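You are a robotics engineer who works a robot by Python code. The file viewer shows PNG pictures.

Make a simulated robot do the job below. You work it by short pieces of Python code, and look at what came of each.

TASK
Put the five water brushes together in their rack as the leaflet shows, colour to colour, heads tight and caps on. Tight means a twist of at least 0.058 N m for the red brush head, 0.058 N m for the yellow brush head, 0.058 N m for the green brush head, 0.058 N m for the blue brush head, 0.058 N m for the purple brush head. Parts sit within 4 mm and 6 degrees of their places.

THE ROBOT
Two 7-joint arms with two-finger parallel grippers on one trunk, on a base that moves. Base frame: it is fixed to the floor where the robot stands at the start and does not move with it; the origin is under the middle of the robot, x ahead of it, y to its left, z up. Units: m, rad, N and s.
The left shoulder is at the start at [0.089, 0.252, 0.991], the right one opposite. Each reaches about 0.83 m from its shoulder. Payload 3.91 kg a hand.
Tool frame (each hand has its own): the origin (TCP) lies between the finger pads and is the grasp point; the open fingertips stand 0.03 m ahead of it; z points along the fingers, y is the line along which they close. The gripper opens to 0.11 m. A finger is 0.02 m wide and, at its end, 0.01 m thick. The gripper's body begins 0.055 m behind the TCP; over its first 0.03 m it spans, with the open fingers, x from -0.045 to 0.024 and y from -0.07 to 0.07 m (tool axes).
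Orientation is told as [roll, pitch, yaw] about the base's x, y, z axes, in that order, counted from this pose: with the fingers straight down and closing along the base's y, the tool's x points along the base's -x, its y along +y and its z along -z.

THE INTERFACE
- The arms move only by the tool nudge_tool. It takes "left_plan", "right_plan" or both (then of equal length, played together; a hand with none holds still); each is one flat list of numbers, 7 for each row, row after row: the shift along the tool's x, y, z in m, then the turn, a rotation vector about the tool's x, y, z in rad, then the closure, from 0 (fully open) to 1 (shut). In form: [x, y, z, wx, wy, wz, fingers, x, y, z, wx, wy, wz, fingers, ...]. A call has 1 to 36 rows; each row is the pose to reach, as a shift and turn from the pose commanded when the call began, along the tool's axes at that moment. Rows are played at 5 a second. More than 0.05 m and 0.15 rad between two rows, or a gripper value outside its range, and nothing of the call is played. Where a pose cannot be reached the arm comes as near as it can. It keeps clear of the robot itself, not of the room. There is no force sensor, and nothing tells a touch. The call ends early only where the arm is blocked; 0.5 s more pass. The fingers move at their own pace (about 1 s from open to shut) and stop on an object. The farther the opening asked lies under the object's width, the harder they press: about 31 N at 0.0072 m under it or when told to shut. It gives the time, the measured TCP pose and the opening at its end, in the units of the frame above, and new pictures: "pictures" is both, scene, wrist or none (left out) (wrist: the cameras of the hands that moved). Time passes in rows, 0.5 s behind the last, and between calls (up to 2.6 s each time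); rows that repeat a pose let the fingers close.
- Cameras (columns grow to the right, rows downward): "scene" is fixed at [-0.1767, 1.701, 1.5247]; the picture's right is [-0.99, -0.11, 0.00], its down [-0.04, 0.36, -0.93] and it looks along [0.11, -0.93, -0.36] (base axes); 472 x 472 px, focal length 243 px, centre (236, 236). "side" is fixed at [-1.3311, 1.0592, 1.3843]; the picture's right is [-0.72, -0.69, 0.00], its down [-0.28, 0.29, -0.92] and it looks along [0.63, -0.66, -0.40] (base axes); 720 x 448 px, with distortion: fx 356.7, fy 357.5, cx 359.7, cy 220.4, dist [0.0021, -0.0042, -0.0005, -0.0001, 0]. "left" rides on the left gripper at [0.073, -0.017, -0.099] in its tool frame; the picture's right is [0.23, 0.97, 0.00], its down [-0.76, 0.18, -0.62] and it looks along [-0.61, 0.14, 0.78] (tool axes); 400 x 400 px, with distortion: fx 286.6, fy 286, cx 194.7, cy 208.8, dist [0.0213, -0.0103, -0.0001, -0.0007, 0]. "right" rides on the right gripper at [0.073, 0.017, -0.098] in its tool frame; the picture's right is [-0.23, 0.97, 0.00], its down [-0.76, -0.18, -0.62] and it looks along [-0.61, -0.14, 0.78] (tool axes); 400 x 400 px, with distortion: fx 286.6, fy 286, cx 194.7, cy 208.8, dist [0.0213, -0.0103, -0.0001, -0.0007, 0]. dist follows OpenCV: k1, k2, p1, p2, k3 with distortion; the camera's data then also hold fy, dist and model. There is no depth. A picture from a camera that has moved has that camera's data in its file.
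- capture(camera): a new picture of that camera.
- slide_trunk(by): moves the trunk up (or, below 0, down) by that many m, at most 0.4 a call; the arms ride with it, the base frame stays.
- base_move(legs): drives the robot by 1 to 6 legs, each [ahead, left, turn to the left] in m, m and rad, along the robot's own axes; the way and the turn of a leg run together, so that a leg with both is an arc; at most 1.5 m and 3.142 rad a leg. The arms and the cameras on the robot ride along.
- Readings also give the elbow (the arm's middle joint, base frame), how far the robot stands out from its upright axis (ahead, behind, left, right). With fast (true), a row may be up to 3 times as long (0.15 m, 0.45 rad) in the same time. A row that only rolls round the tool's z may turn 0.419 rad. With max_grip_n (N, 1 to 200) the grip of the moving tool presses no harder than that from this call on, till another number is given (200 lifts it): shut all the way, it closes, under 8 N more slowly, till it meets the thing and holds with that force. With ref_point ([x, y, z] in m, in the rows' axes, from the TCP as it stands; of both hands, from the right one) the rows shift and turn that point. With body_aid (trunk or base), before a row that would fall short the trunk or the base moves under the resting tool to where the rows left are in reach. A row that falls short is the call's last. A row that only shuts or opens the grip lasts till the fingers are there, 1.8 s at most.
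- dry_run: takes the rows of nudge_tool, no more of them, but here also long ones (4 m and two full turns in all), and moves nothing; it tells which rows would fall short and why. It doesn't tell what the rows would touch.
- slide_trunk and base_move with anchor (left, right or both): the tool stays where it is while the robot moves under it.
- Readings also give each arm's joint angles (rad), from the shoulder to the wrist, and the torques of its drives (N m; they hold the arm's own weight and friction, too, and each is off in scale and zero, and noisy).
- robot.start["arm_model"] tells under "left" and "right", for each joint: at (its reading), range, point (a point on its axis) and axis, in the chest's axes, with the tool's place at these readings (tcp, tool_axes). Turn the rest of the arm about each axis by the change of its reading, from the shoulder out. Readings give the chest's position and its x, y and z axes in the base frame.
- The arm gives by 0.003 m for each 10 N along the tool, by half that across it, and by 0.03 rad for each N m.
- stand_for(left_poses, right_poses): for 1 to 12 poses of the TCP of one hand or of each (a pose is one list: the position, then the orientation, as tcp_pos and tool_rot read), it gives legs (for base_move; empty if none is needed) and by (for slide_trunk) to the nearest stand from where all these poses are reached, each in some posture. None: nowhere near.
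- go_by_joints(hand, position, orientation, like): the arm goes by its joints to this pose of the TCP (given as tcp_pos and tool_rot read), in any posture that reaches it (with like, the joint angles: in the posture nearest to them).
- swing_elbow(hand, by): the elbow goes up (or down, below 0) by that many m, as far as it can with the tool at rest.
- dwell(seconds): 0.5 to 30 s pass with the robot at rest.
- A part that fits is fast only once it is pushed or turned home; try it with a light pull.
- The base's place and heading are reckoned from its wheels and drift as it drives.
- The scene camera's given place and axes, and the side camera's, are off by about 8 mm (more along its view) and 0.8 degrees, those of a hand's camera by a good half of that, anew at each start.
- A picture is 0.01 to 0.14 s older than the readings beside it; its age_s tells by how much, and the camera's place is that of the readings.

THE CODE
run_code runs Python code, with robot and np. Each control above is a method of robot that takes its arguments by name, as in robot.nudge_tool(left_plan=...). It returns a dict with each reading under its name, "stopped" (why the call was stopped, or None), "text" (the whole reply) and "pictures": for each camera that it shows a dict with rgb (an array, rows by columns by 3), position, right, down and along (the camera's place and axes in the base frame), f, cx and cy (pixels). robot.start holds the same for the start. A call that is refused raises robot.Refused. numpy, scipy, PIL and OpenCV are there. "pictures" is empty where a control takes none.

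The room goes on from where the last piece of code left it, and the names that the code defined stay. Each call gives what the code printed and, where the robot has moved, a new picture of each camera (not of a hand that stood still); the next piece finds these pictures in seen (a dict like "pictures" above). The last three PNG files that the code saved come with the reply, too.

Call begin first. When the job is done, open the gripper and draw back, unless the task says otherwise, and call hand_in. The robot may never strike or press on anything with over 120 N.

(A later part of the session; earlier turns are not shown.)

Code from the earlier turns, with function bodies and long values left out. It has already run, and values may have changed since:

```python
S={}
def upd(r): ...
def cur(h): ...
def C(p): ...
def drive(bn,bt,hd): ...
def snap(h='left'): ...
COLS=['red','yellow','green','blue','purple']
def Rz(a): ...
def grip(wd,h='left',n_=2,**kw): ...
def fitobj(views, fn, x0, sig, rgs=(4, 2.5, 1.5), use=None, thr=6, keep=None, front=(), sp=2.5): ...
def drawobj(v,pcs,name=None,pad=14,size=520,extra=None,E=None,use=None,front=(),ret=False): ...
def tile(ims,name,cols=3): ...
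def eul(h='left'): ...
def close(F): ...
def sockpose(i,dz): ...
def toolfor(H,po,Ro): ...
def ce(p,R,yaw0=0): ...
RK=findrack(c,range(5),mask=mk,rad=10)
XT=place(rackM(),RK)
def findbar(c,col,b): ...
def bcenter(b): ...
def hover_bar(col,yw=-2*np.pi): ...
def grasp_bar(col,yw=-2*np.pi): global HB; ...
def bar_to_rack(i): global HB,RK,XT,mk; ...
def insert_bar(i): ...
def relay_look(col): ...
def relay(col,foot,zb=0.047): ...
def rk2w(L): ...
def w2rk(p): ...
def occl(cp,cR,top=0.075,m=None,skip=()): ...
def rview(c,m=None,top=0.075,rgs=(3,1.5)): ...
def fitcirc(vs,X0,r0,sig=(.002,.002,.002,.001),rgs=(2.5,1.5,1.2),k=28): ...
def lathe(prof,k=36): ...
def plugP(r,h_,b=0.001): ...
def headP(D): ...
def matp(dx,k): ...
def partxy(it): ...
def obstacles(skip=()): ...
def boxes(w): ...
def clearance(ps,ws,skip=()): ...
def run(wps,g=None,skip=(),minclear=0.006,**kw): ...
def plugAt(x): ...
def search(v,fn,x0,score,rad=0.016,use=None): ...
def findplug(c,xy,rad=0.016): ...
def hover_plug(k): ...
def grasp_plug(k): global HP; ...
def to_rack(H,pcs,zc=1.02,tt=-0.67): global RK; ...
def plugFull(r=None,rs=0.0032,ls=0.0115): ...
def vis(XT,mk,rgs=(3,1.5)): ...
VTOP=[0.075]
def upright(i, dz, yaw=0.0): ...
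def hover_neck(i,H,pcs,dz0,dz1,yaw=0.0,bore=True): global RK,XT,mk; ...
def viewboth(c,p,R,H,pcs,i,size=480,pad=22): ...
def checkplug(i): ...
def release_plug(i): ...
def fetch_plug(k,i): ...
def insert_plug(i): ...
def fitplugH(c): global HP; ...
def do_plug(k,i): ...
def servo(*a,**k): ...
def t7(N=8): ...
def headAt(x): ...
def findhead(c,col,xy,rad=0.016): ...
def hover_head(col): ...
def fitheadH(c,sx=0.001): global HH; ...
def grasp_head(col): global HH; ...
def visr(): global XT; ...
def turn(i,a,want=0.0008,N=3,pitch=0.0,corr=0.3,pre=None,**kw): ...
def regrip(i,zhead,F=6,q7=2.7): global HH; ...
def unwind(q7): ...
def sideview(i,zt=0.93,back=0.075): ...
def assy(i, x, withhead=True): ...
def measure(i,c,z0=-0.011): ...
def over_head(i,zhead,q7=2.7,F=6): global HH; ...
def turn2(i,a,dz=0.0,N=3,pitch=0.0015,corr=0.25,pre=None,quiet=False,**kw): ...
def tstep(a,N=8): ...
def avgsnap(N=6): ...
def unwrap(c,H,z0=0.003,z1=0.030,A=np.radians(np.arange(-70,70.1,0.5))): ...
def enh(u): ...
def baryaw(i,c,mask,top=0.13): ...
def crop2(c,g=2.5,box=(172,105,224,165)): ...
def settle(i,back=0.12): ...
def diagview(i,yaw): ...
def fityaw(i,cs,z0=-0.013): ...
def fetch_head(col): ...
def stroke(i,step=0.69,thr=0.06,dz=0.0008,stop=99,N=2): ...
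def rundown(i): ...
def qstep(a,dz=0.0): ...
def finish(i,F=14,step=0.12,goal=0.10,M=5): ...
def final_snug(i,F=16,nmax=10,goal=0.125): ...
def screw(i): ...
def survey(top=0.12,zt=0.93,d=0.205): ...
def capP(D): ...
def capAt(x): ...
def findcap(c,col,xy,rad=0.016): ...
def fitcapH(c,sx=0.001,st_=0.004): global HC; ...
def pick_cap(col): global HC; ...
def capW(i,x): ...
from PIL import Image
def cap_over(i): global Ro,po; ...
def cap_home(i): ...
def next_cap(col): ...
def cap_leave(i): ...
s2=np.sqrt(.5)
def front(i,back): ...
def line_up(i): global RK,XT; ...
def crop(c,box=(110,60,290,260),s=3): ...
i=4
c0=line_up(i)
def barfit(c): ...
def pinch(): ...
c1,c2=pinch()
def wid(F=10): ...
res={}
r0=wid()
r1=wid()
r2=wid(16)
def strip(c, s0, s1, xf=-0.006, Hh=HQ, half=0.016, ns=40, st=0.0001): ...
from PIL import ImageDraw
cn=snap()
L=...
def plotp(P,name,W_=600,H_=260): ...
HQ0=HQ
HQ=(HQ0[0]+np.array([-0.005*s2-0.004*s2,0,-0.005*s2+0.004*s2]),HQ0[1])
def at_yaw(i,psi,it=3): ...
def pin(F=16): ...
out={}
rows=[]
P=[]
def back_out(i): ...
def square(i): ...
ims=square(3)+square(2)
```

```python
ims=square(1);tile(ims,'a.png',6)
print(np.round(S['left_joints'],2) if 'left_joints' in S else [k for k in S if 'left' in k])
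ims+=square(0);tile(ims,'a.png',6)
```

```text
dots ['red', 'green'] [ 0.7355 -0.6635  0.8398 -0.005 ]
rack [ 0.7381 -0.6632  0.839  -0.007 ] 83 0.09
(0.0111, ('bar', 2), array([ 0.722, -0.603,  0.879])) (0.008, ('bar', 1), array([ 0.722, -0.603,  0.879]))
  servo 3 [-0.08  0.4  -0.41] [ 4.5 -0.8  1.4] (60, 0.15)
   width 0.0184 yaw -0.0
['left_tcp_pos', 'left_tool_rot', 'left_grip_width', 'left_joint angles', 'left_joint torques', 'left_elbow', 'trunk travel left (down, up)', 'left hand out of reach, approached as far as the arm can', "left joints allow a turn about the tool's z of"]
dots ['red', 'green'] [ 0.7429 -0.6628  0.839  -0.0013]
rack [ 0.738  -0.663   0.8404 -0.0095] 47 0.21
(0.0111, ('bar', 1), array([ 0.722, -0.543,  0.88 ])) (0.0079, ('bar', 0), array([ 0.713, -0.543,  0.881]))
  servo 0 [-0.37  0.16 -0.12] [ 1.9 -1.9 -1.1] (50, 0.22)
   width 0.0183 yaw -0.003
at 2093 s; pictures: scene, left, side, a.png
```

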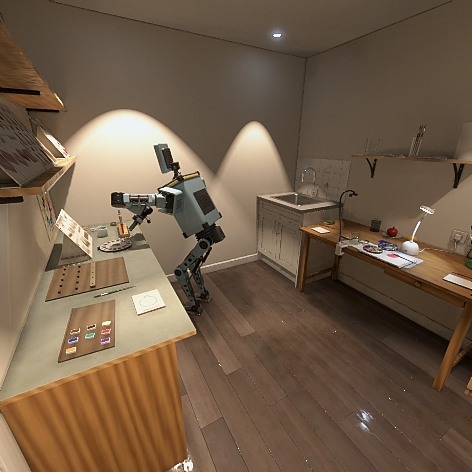

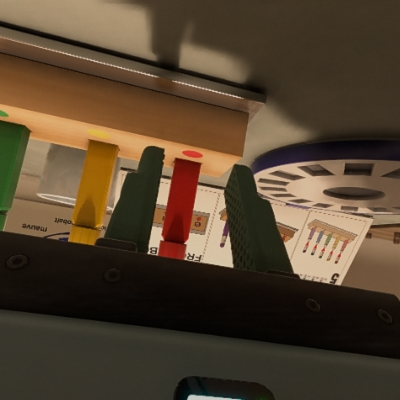

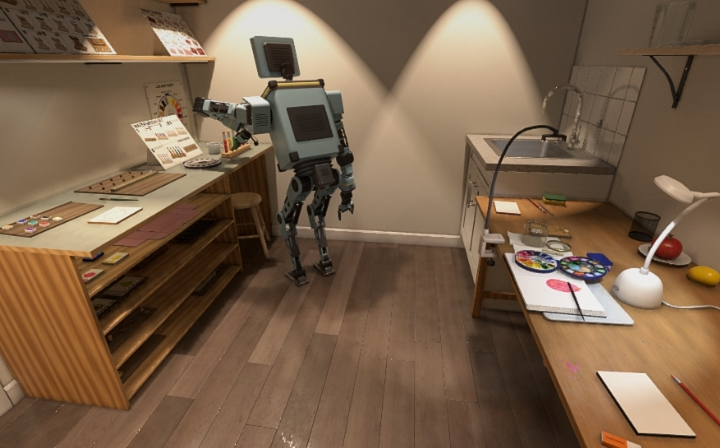

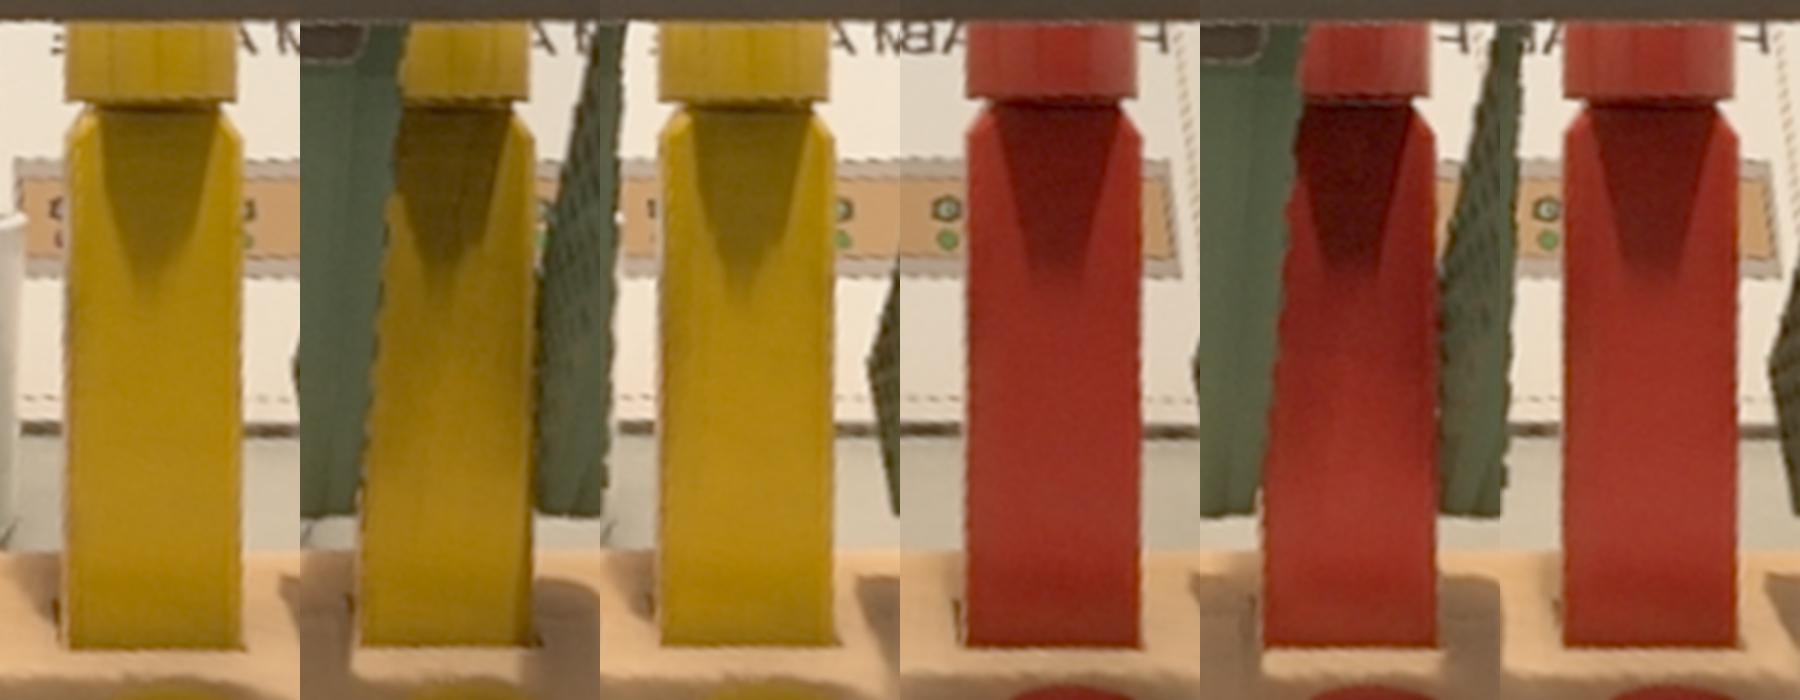

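```python
p0=C(cur('left')[0])
run([((p0[0],-0.60,0.91),(0,-0.75,0)),((0.655,-0.615,0.955),(0,-0.75,0))],g=0)
cA=snap()
run([((0.645,-0.675,0.955),(0,-0.75,0))],g=0);cM=snap()
run([((0.645,-0.745,0.955),(0,-0.75,0))],g=0);cB=snap()
ims=[]
for i,cc in[(0,cA),(1,cA),(2,cM),(3,cB),(4,cB)]:
    print(COLS[i],end=' ');x,im=measure(i,cc,z0=-0.013)
    v=rview(cc,None,VTOP[0])
    xc,inf=fitobj([v],lambda x:capW(i,x),[0,0,0,0,0.011],[.0005,.001,.005,.02,.002],rgs=(3,2,1.3),sp=1.2,thr=4)
    print('    cap',np.round(xc*1000,2),inf['n'],inf['med'])
    ims.append(drawobj(v,capW(i,xc),size=380,pad=14))
tile(ims,'b.png',5)
tile([Image.fromarray(np.ascontiguousarray(k['rgb'][:300][::-1,::-1])).resize((960,720),Image.LANCZOS) for k in(cA,cB)],'a.png',2)
```

```text
red assy [ -0.22   0.13   4.22  -1.07  -0.03 -12.86] 153 0.46 (101, 0.09)
    cap [ -0.31  -0.31   1.44 -15.25  11.59] 129 0.18
yellow assy [ -0.14   0.16   2.73  -0.86  -0.06 -13.28] 157 0.25 (101, 0.09)
    cap [-0.17 -0.15  0.1  -7.86 11.34] 138 0.12
green assy [  0.05   0.37   7.14   0.47   0.02 -13.13] 153 0.24 (127, 0.09)
    cap [ -0.11  -0.44  -0.15 -10.44  11.49] 132 0.15
blue assy [ -0.15   0.74   4.43  -0.64  -0.05 -12.55] 150 0.31 (102, 0.09)
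    cap [-0.25  0.35  1.95 -8.63 11.19] 133 0.17
purple assy [ -0.14  -0.12  -1.73  -0.45   0.12 -12.83] 157 0.31 (102, 0.09)
    cap [-0.24  0.03 -2.76 -8.08 11.38] 139 0.18
at 2096 s; pictures: scene, left, side, b.png, a.png
```

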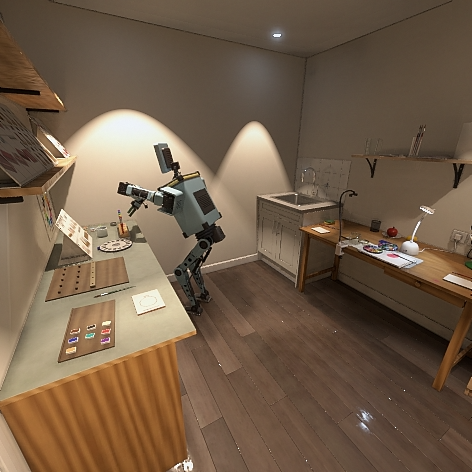

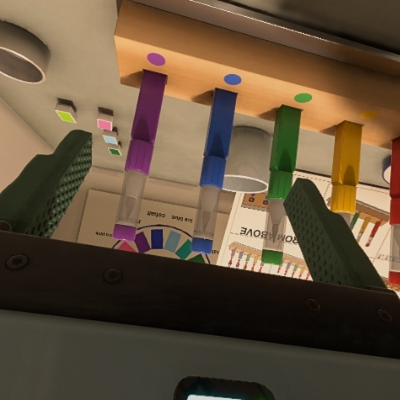

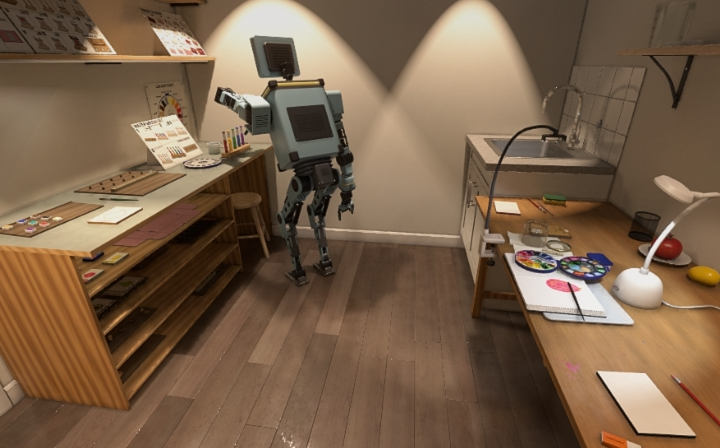

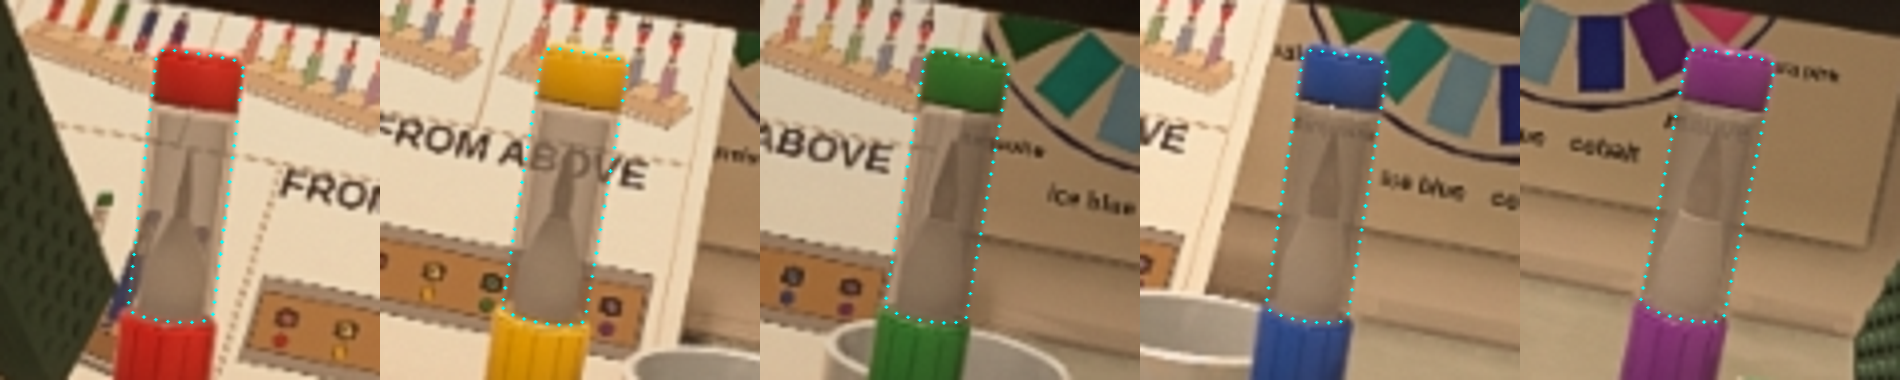

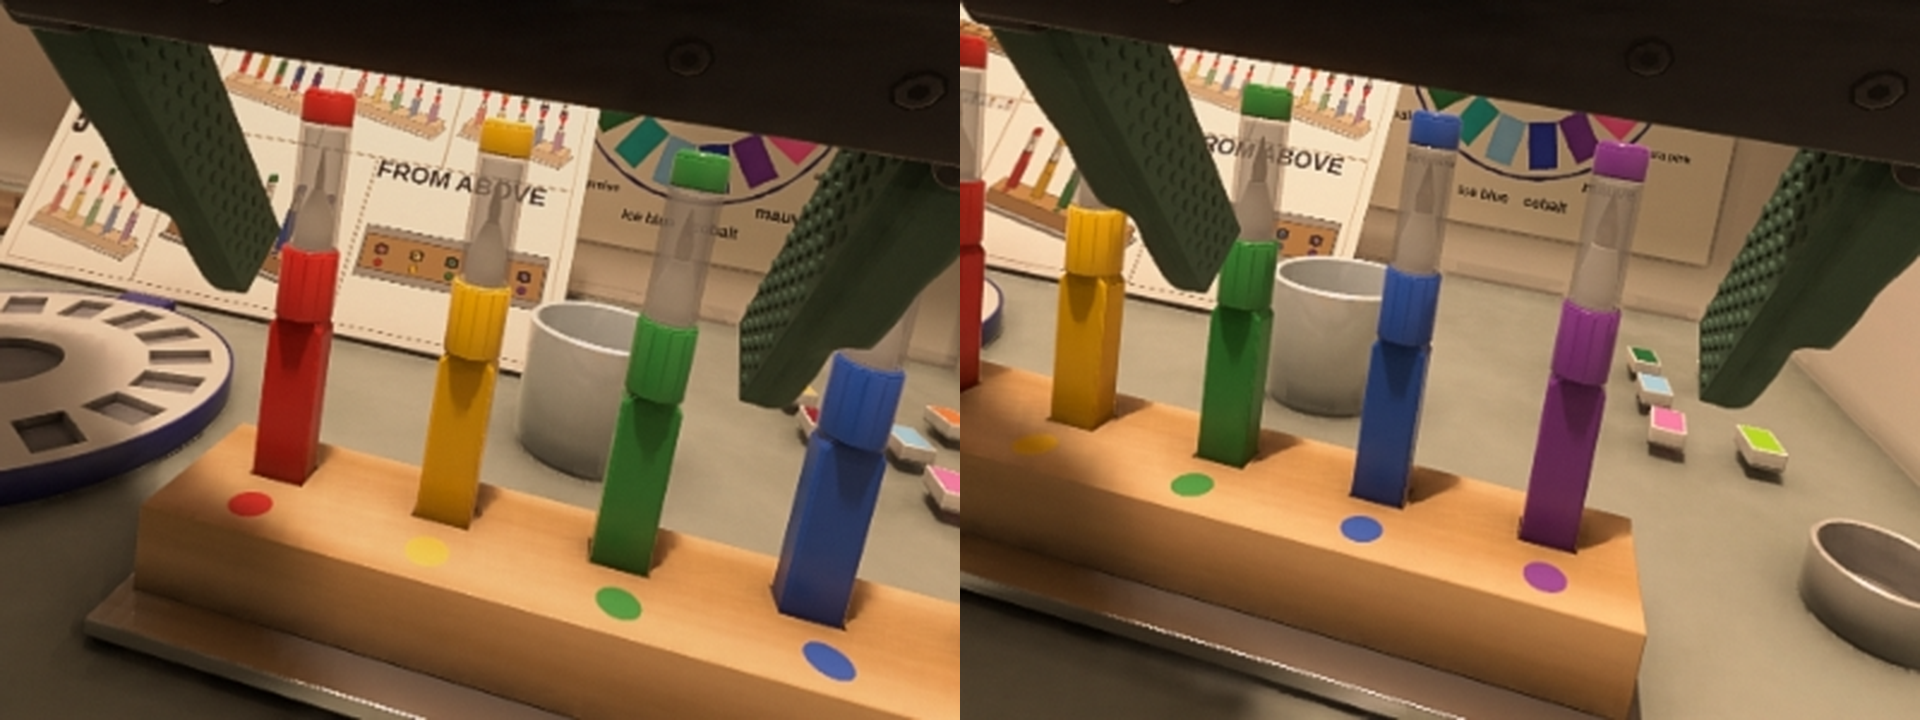

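```python
run([((0.645,-0.72,1.07),(0,-0.75,0)),((0.76,-0.50,1.07),(0,-0.75,0))],g=0)
cL=snap()
Image.fromarray(np.ascontiguousarray(cL['rgb'][:290][::-1,::-1])).resize((1400,1015),Image.LANCZOS).save('a.png')
run([((0.66,-0.68,1.10),(0,-0.3,0))],g=0)
cF=snap()
Image.fromarray(np.ascontiguousarray(cF['rgb'][:290][::-1,::-1])).resize((1200,870),Image.LANCZOS).save('b.png')
```

```text
at 2102 s; pictures: scene, left, side, a.png, b.png
```

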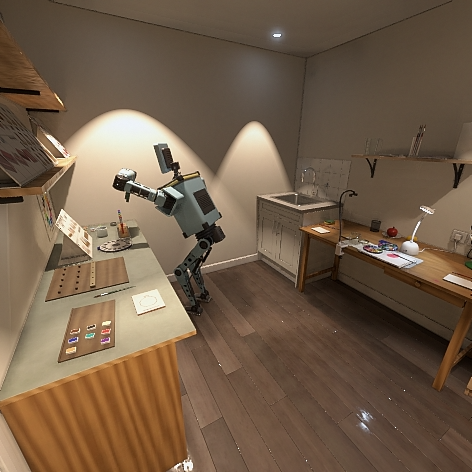

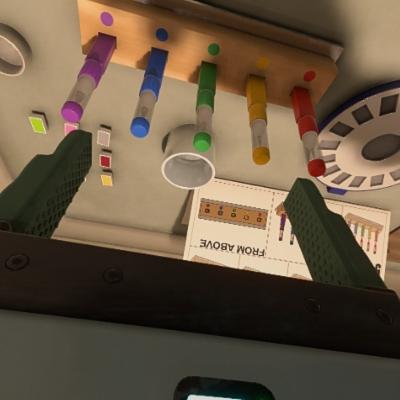

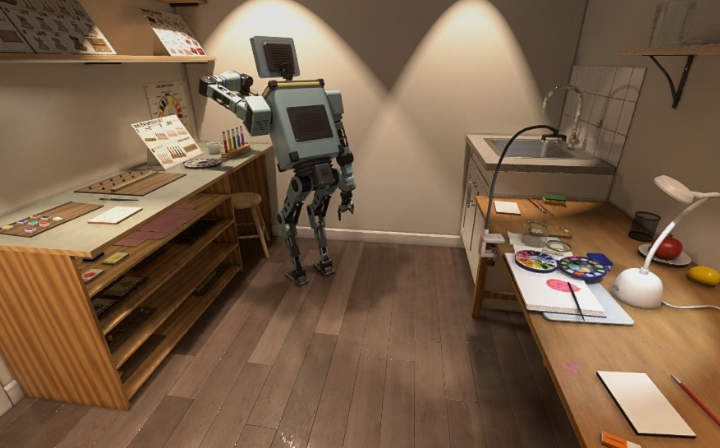

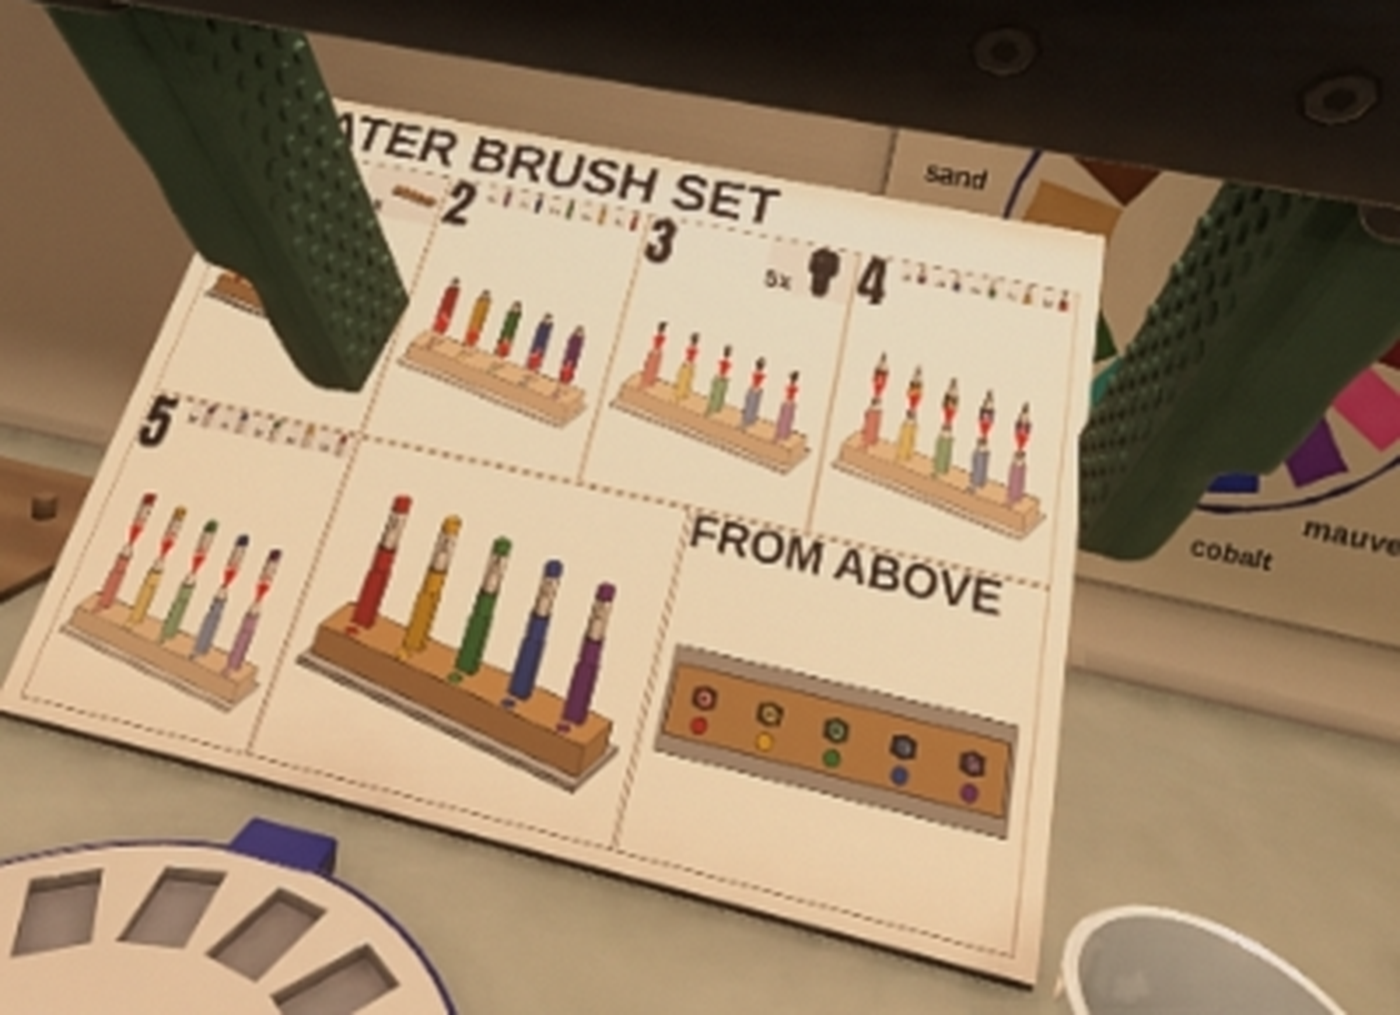

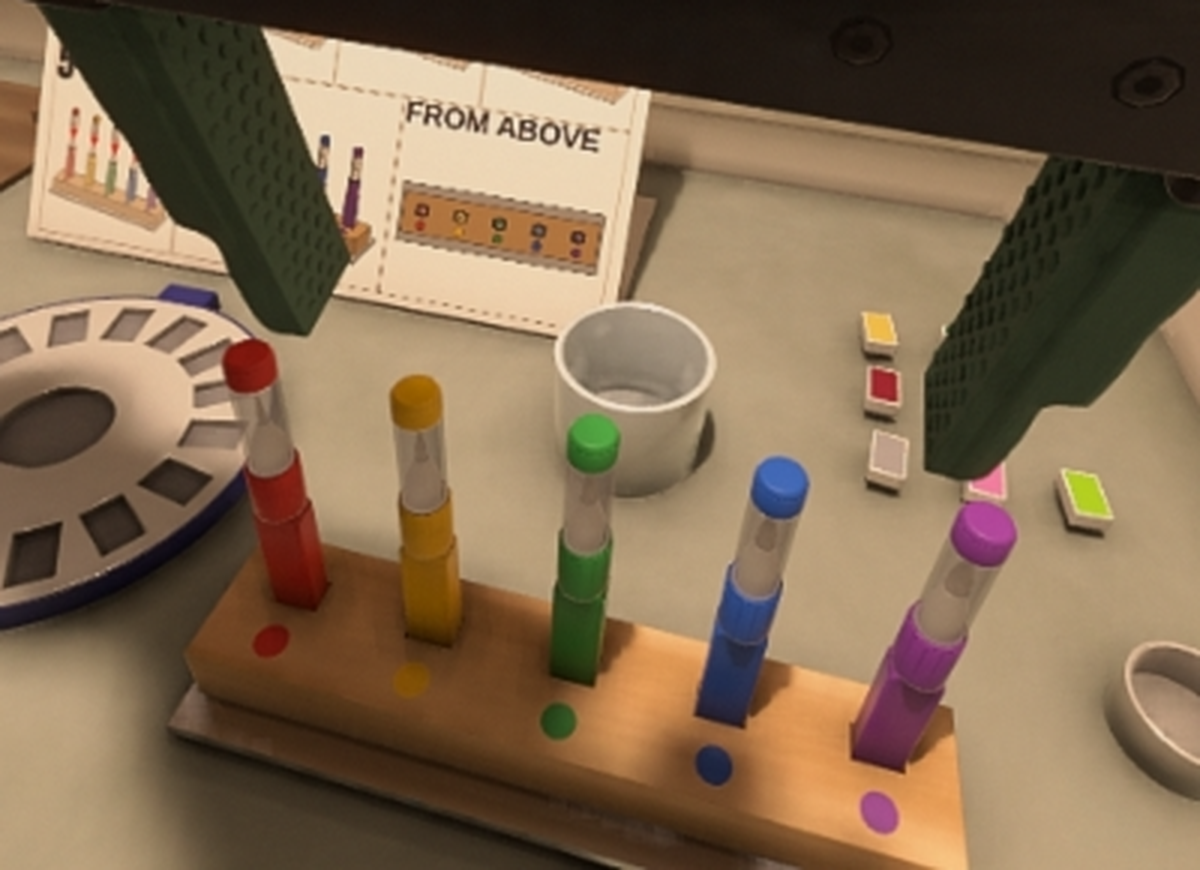

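```python
drive(0.02,-0.42,-0.79)
upd(robot.dwell(seconds=2));c=snap();print(C(cur('left')[0]),S['left_grip_width'],S['right_grip_width'])
```

```text
base [ 0.0241 -0.4163 -0.782 ] 
[ 0.5012 -0.6452  1.0999] 0.1102 0.1102
at 2105 s; pictures: scene, right, left, side
```

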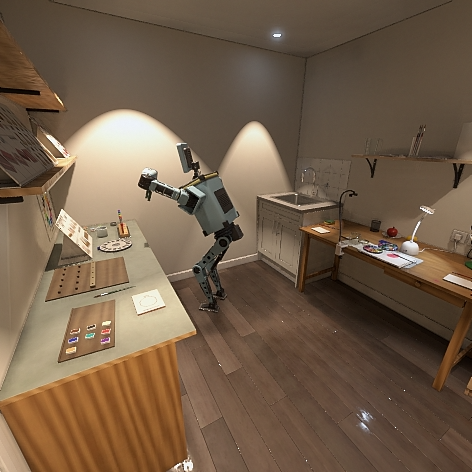

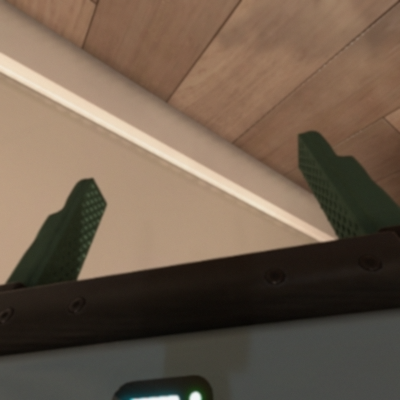

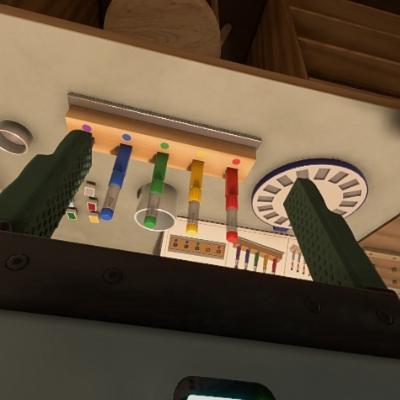

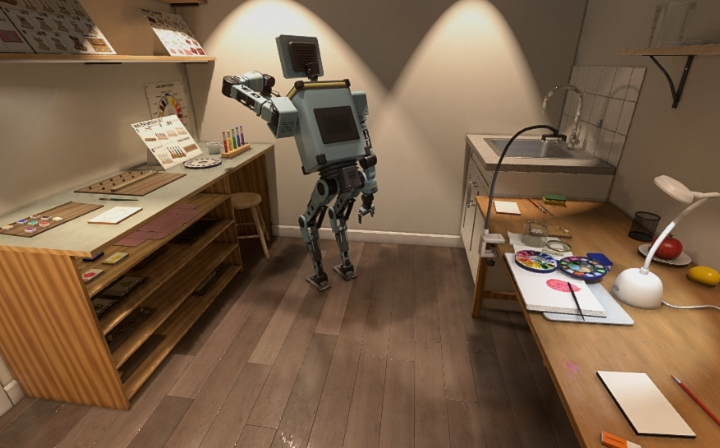

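Request:
hand_in()

```text
Handed in.
```

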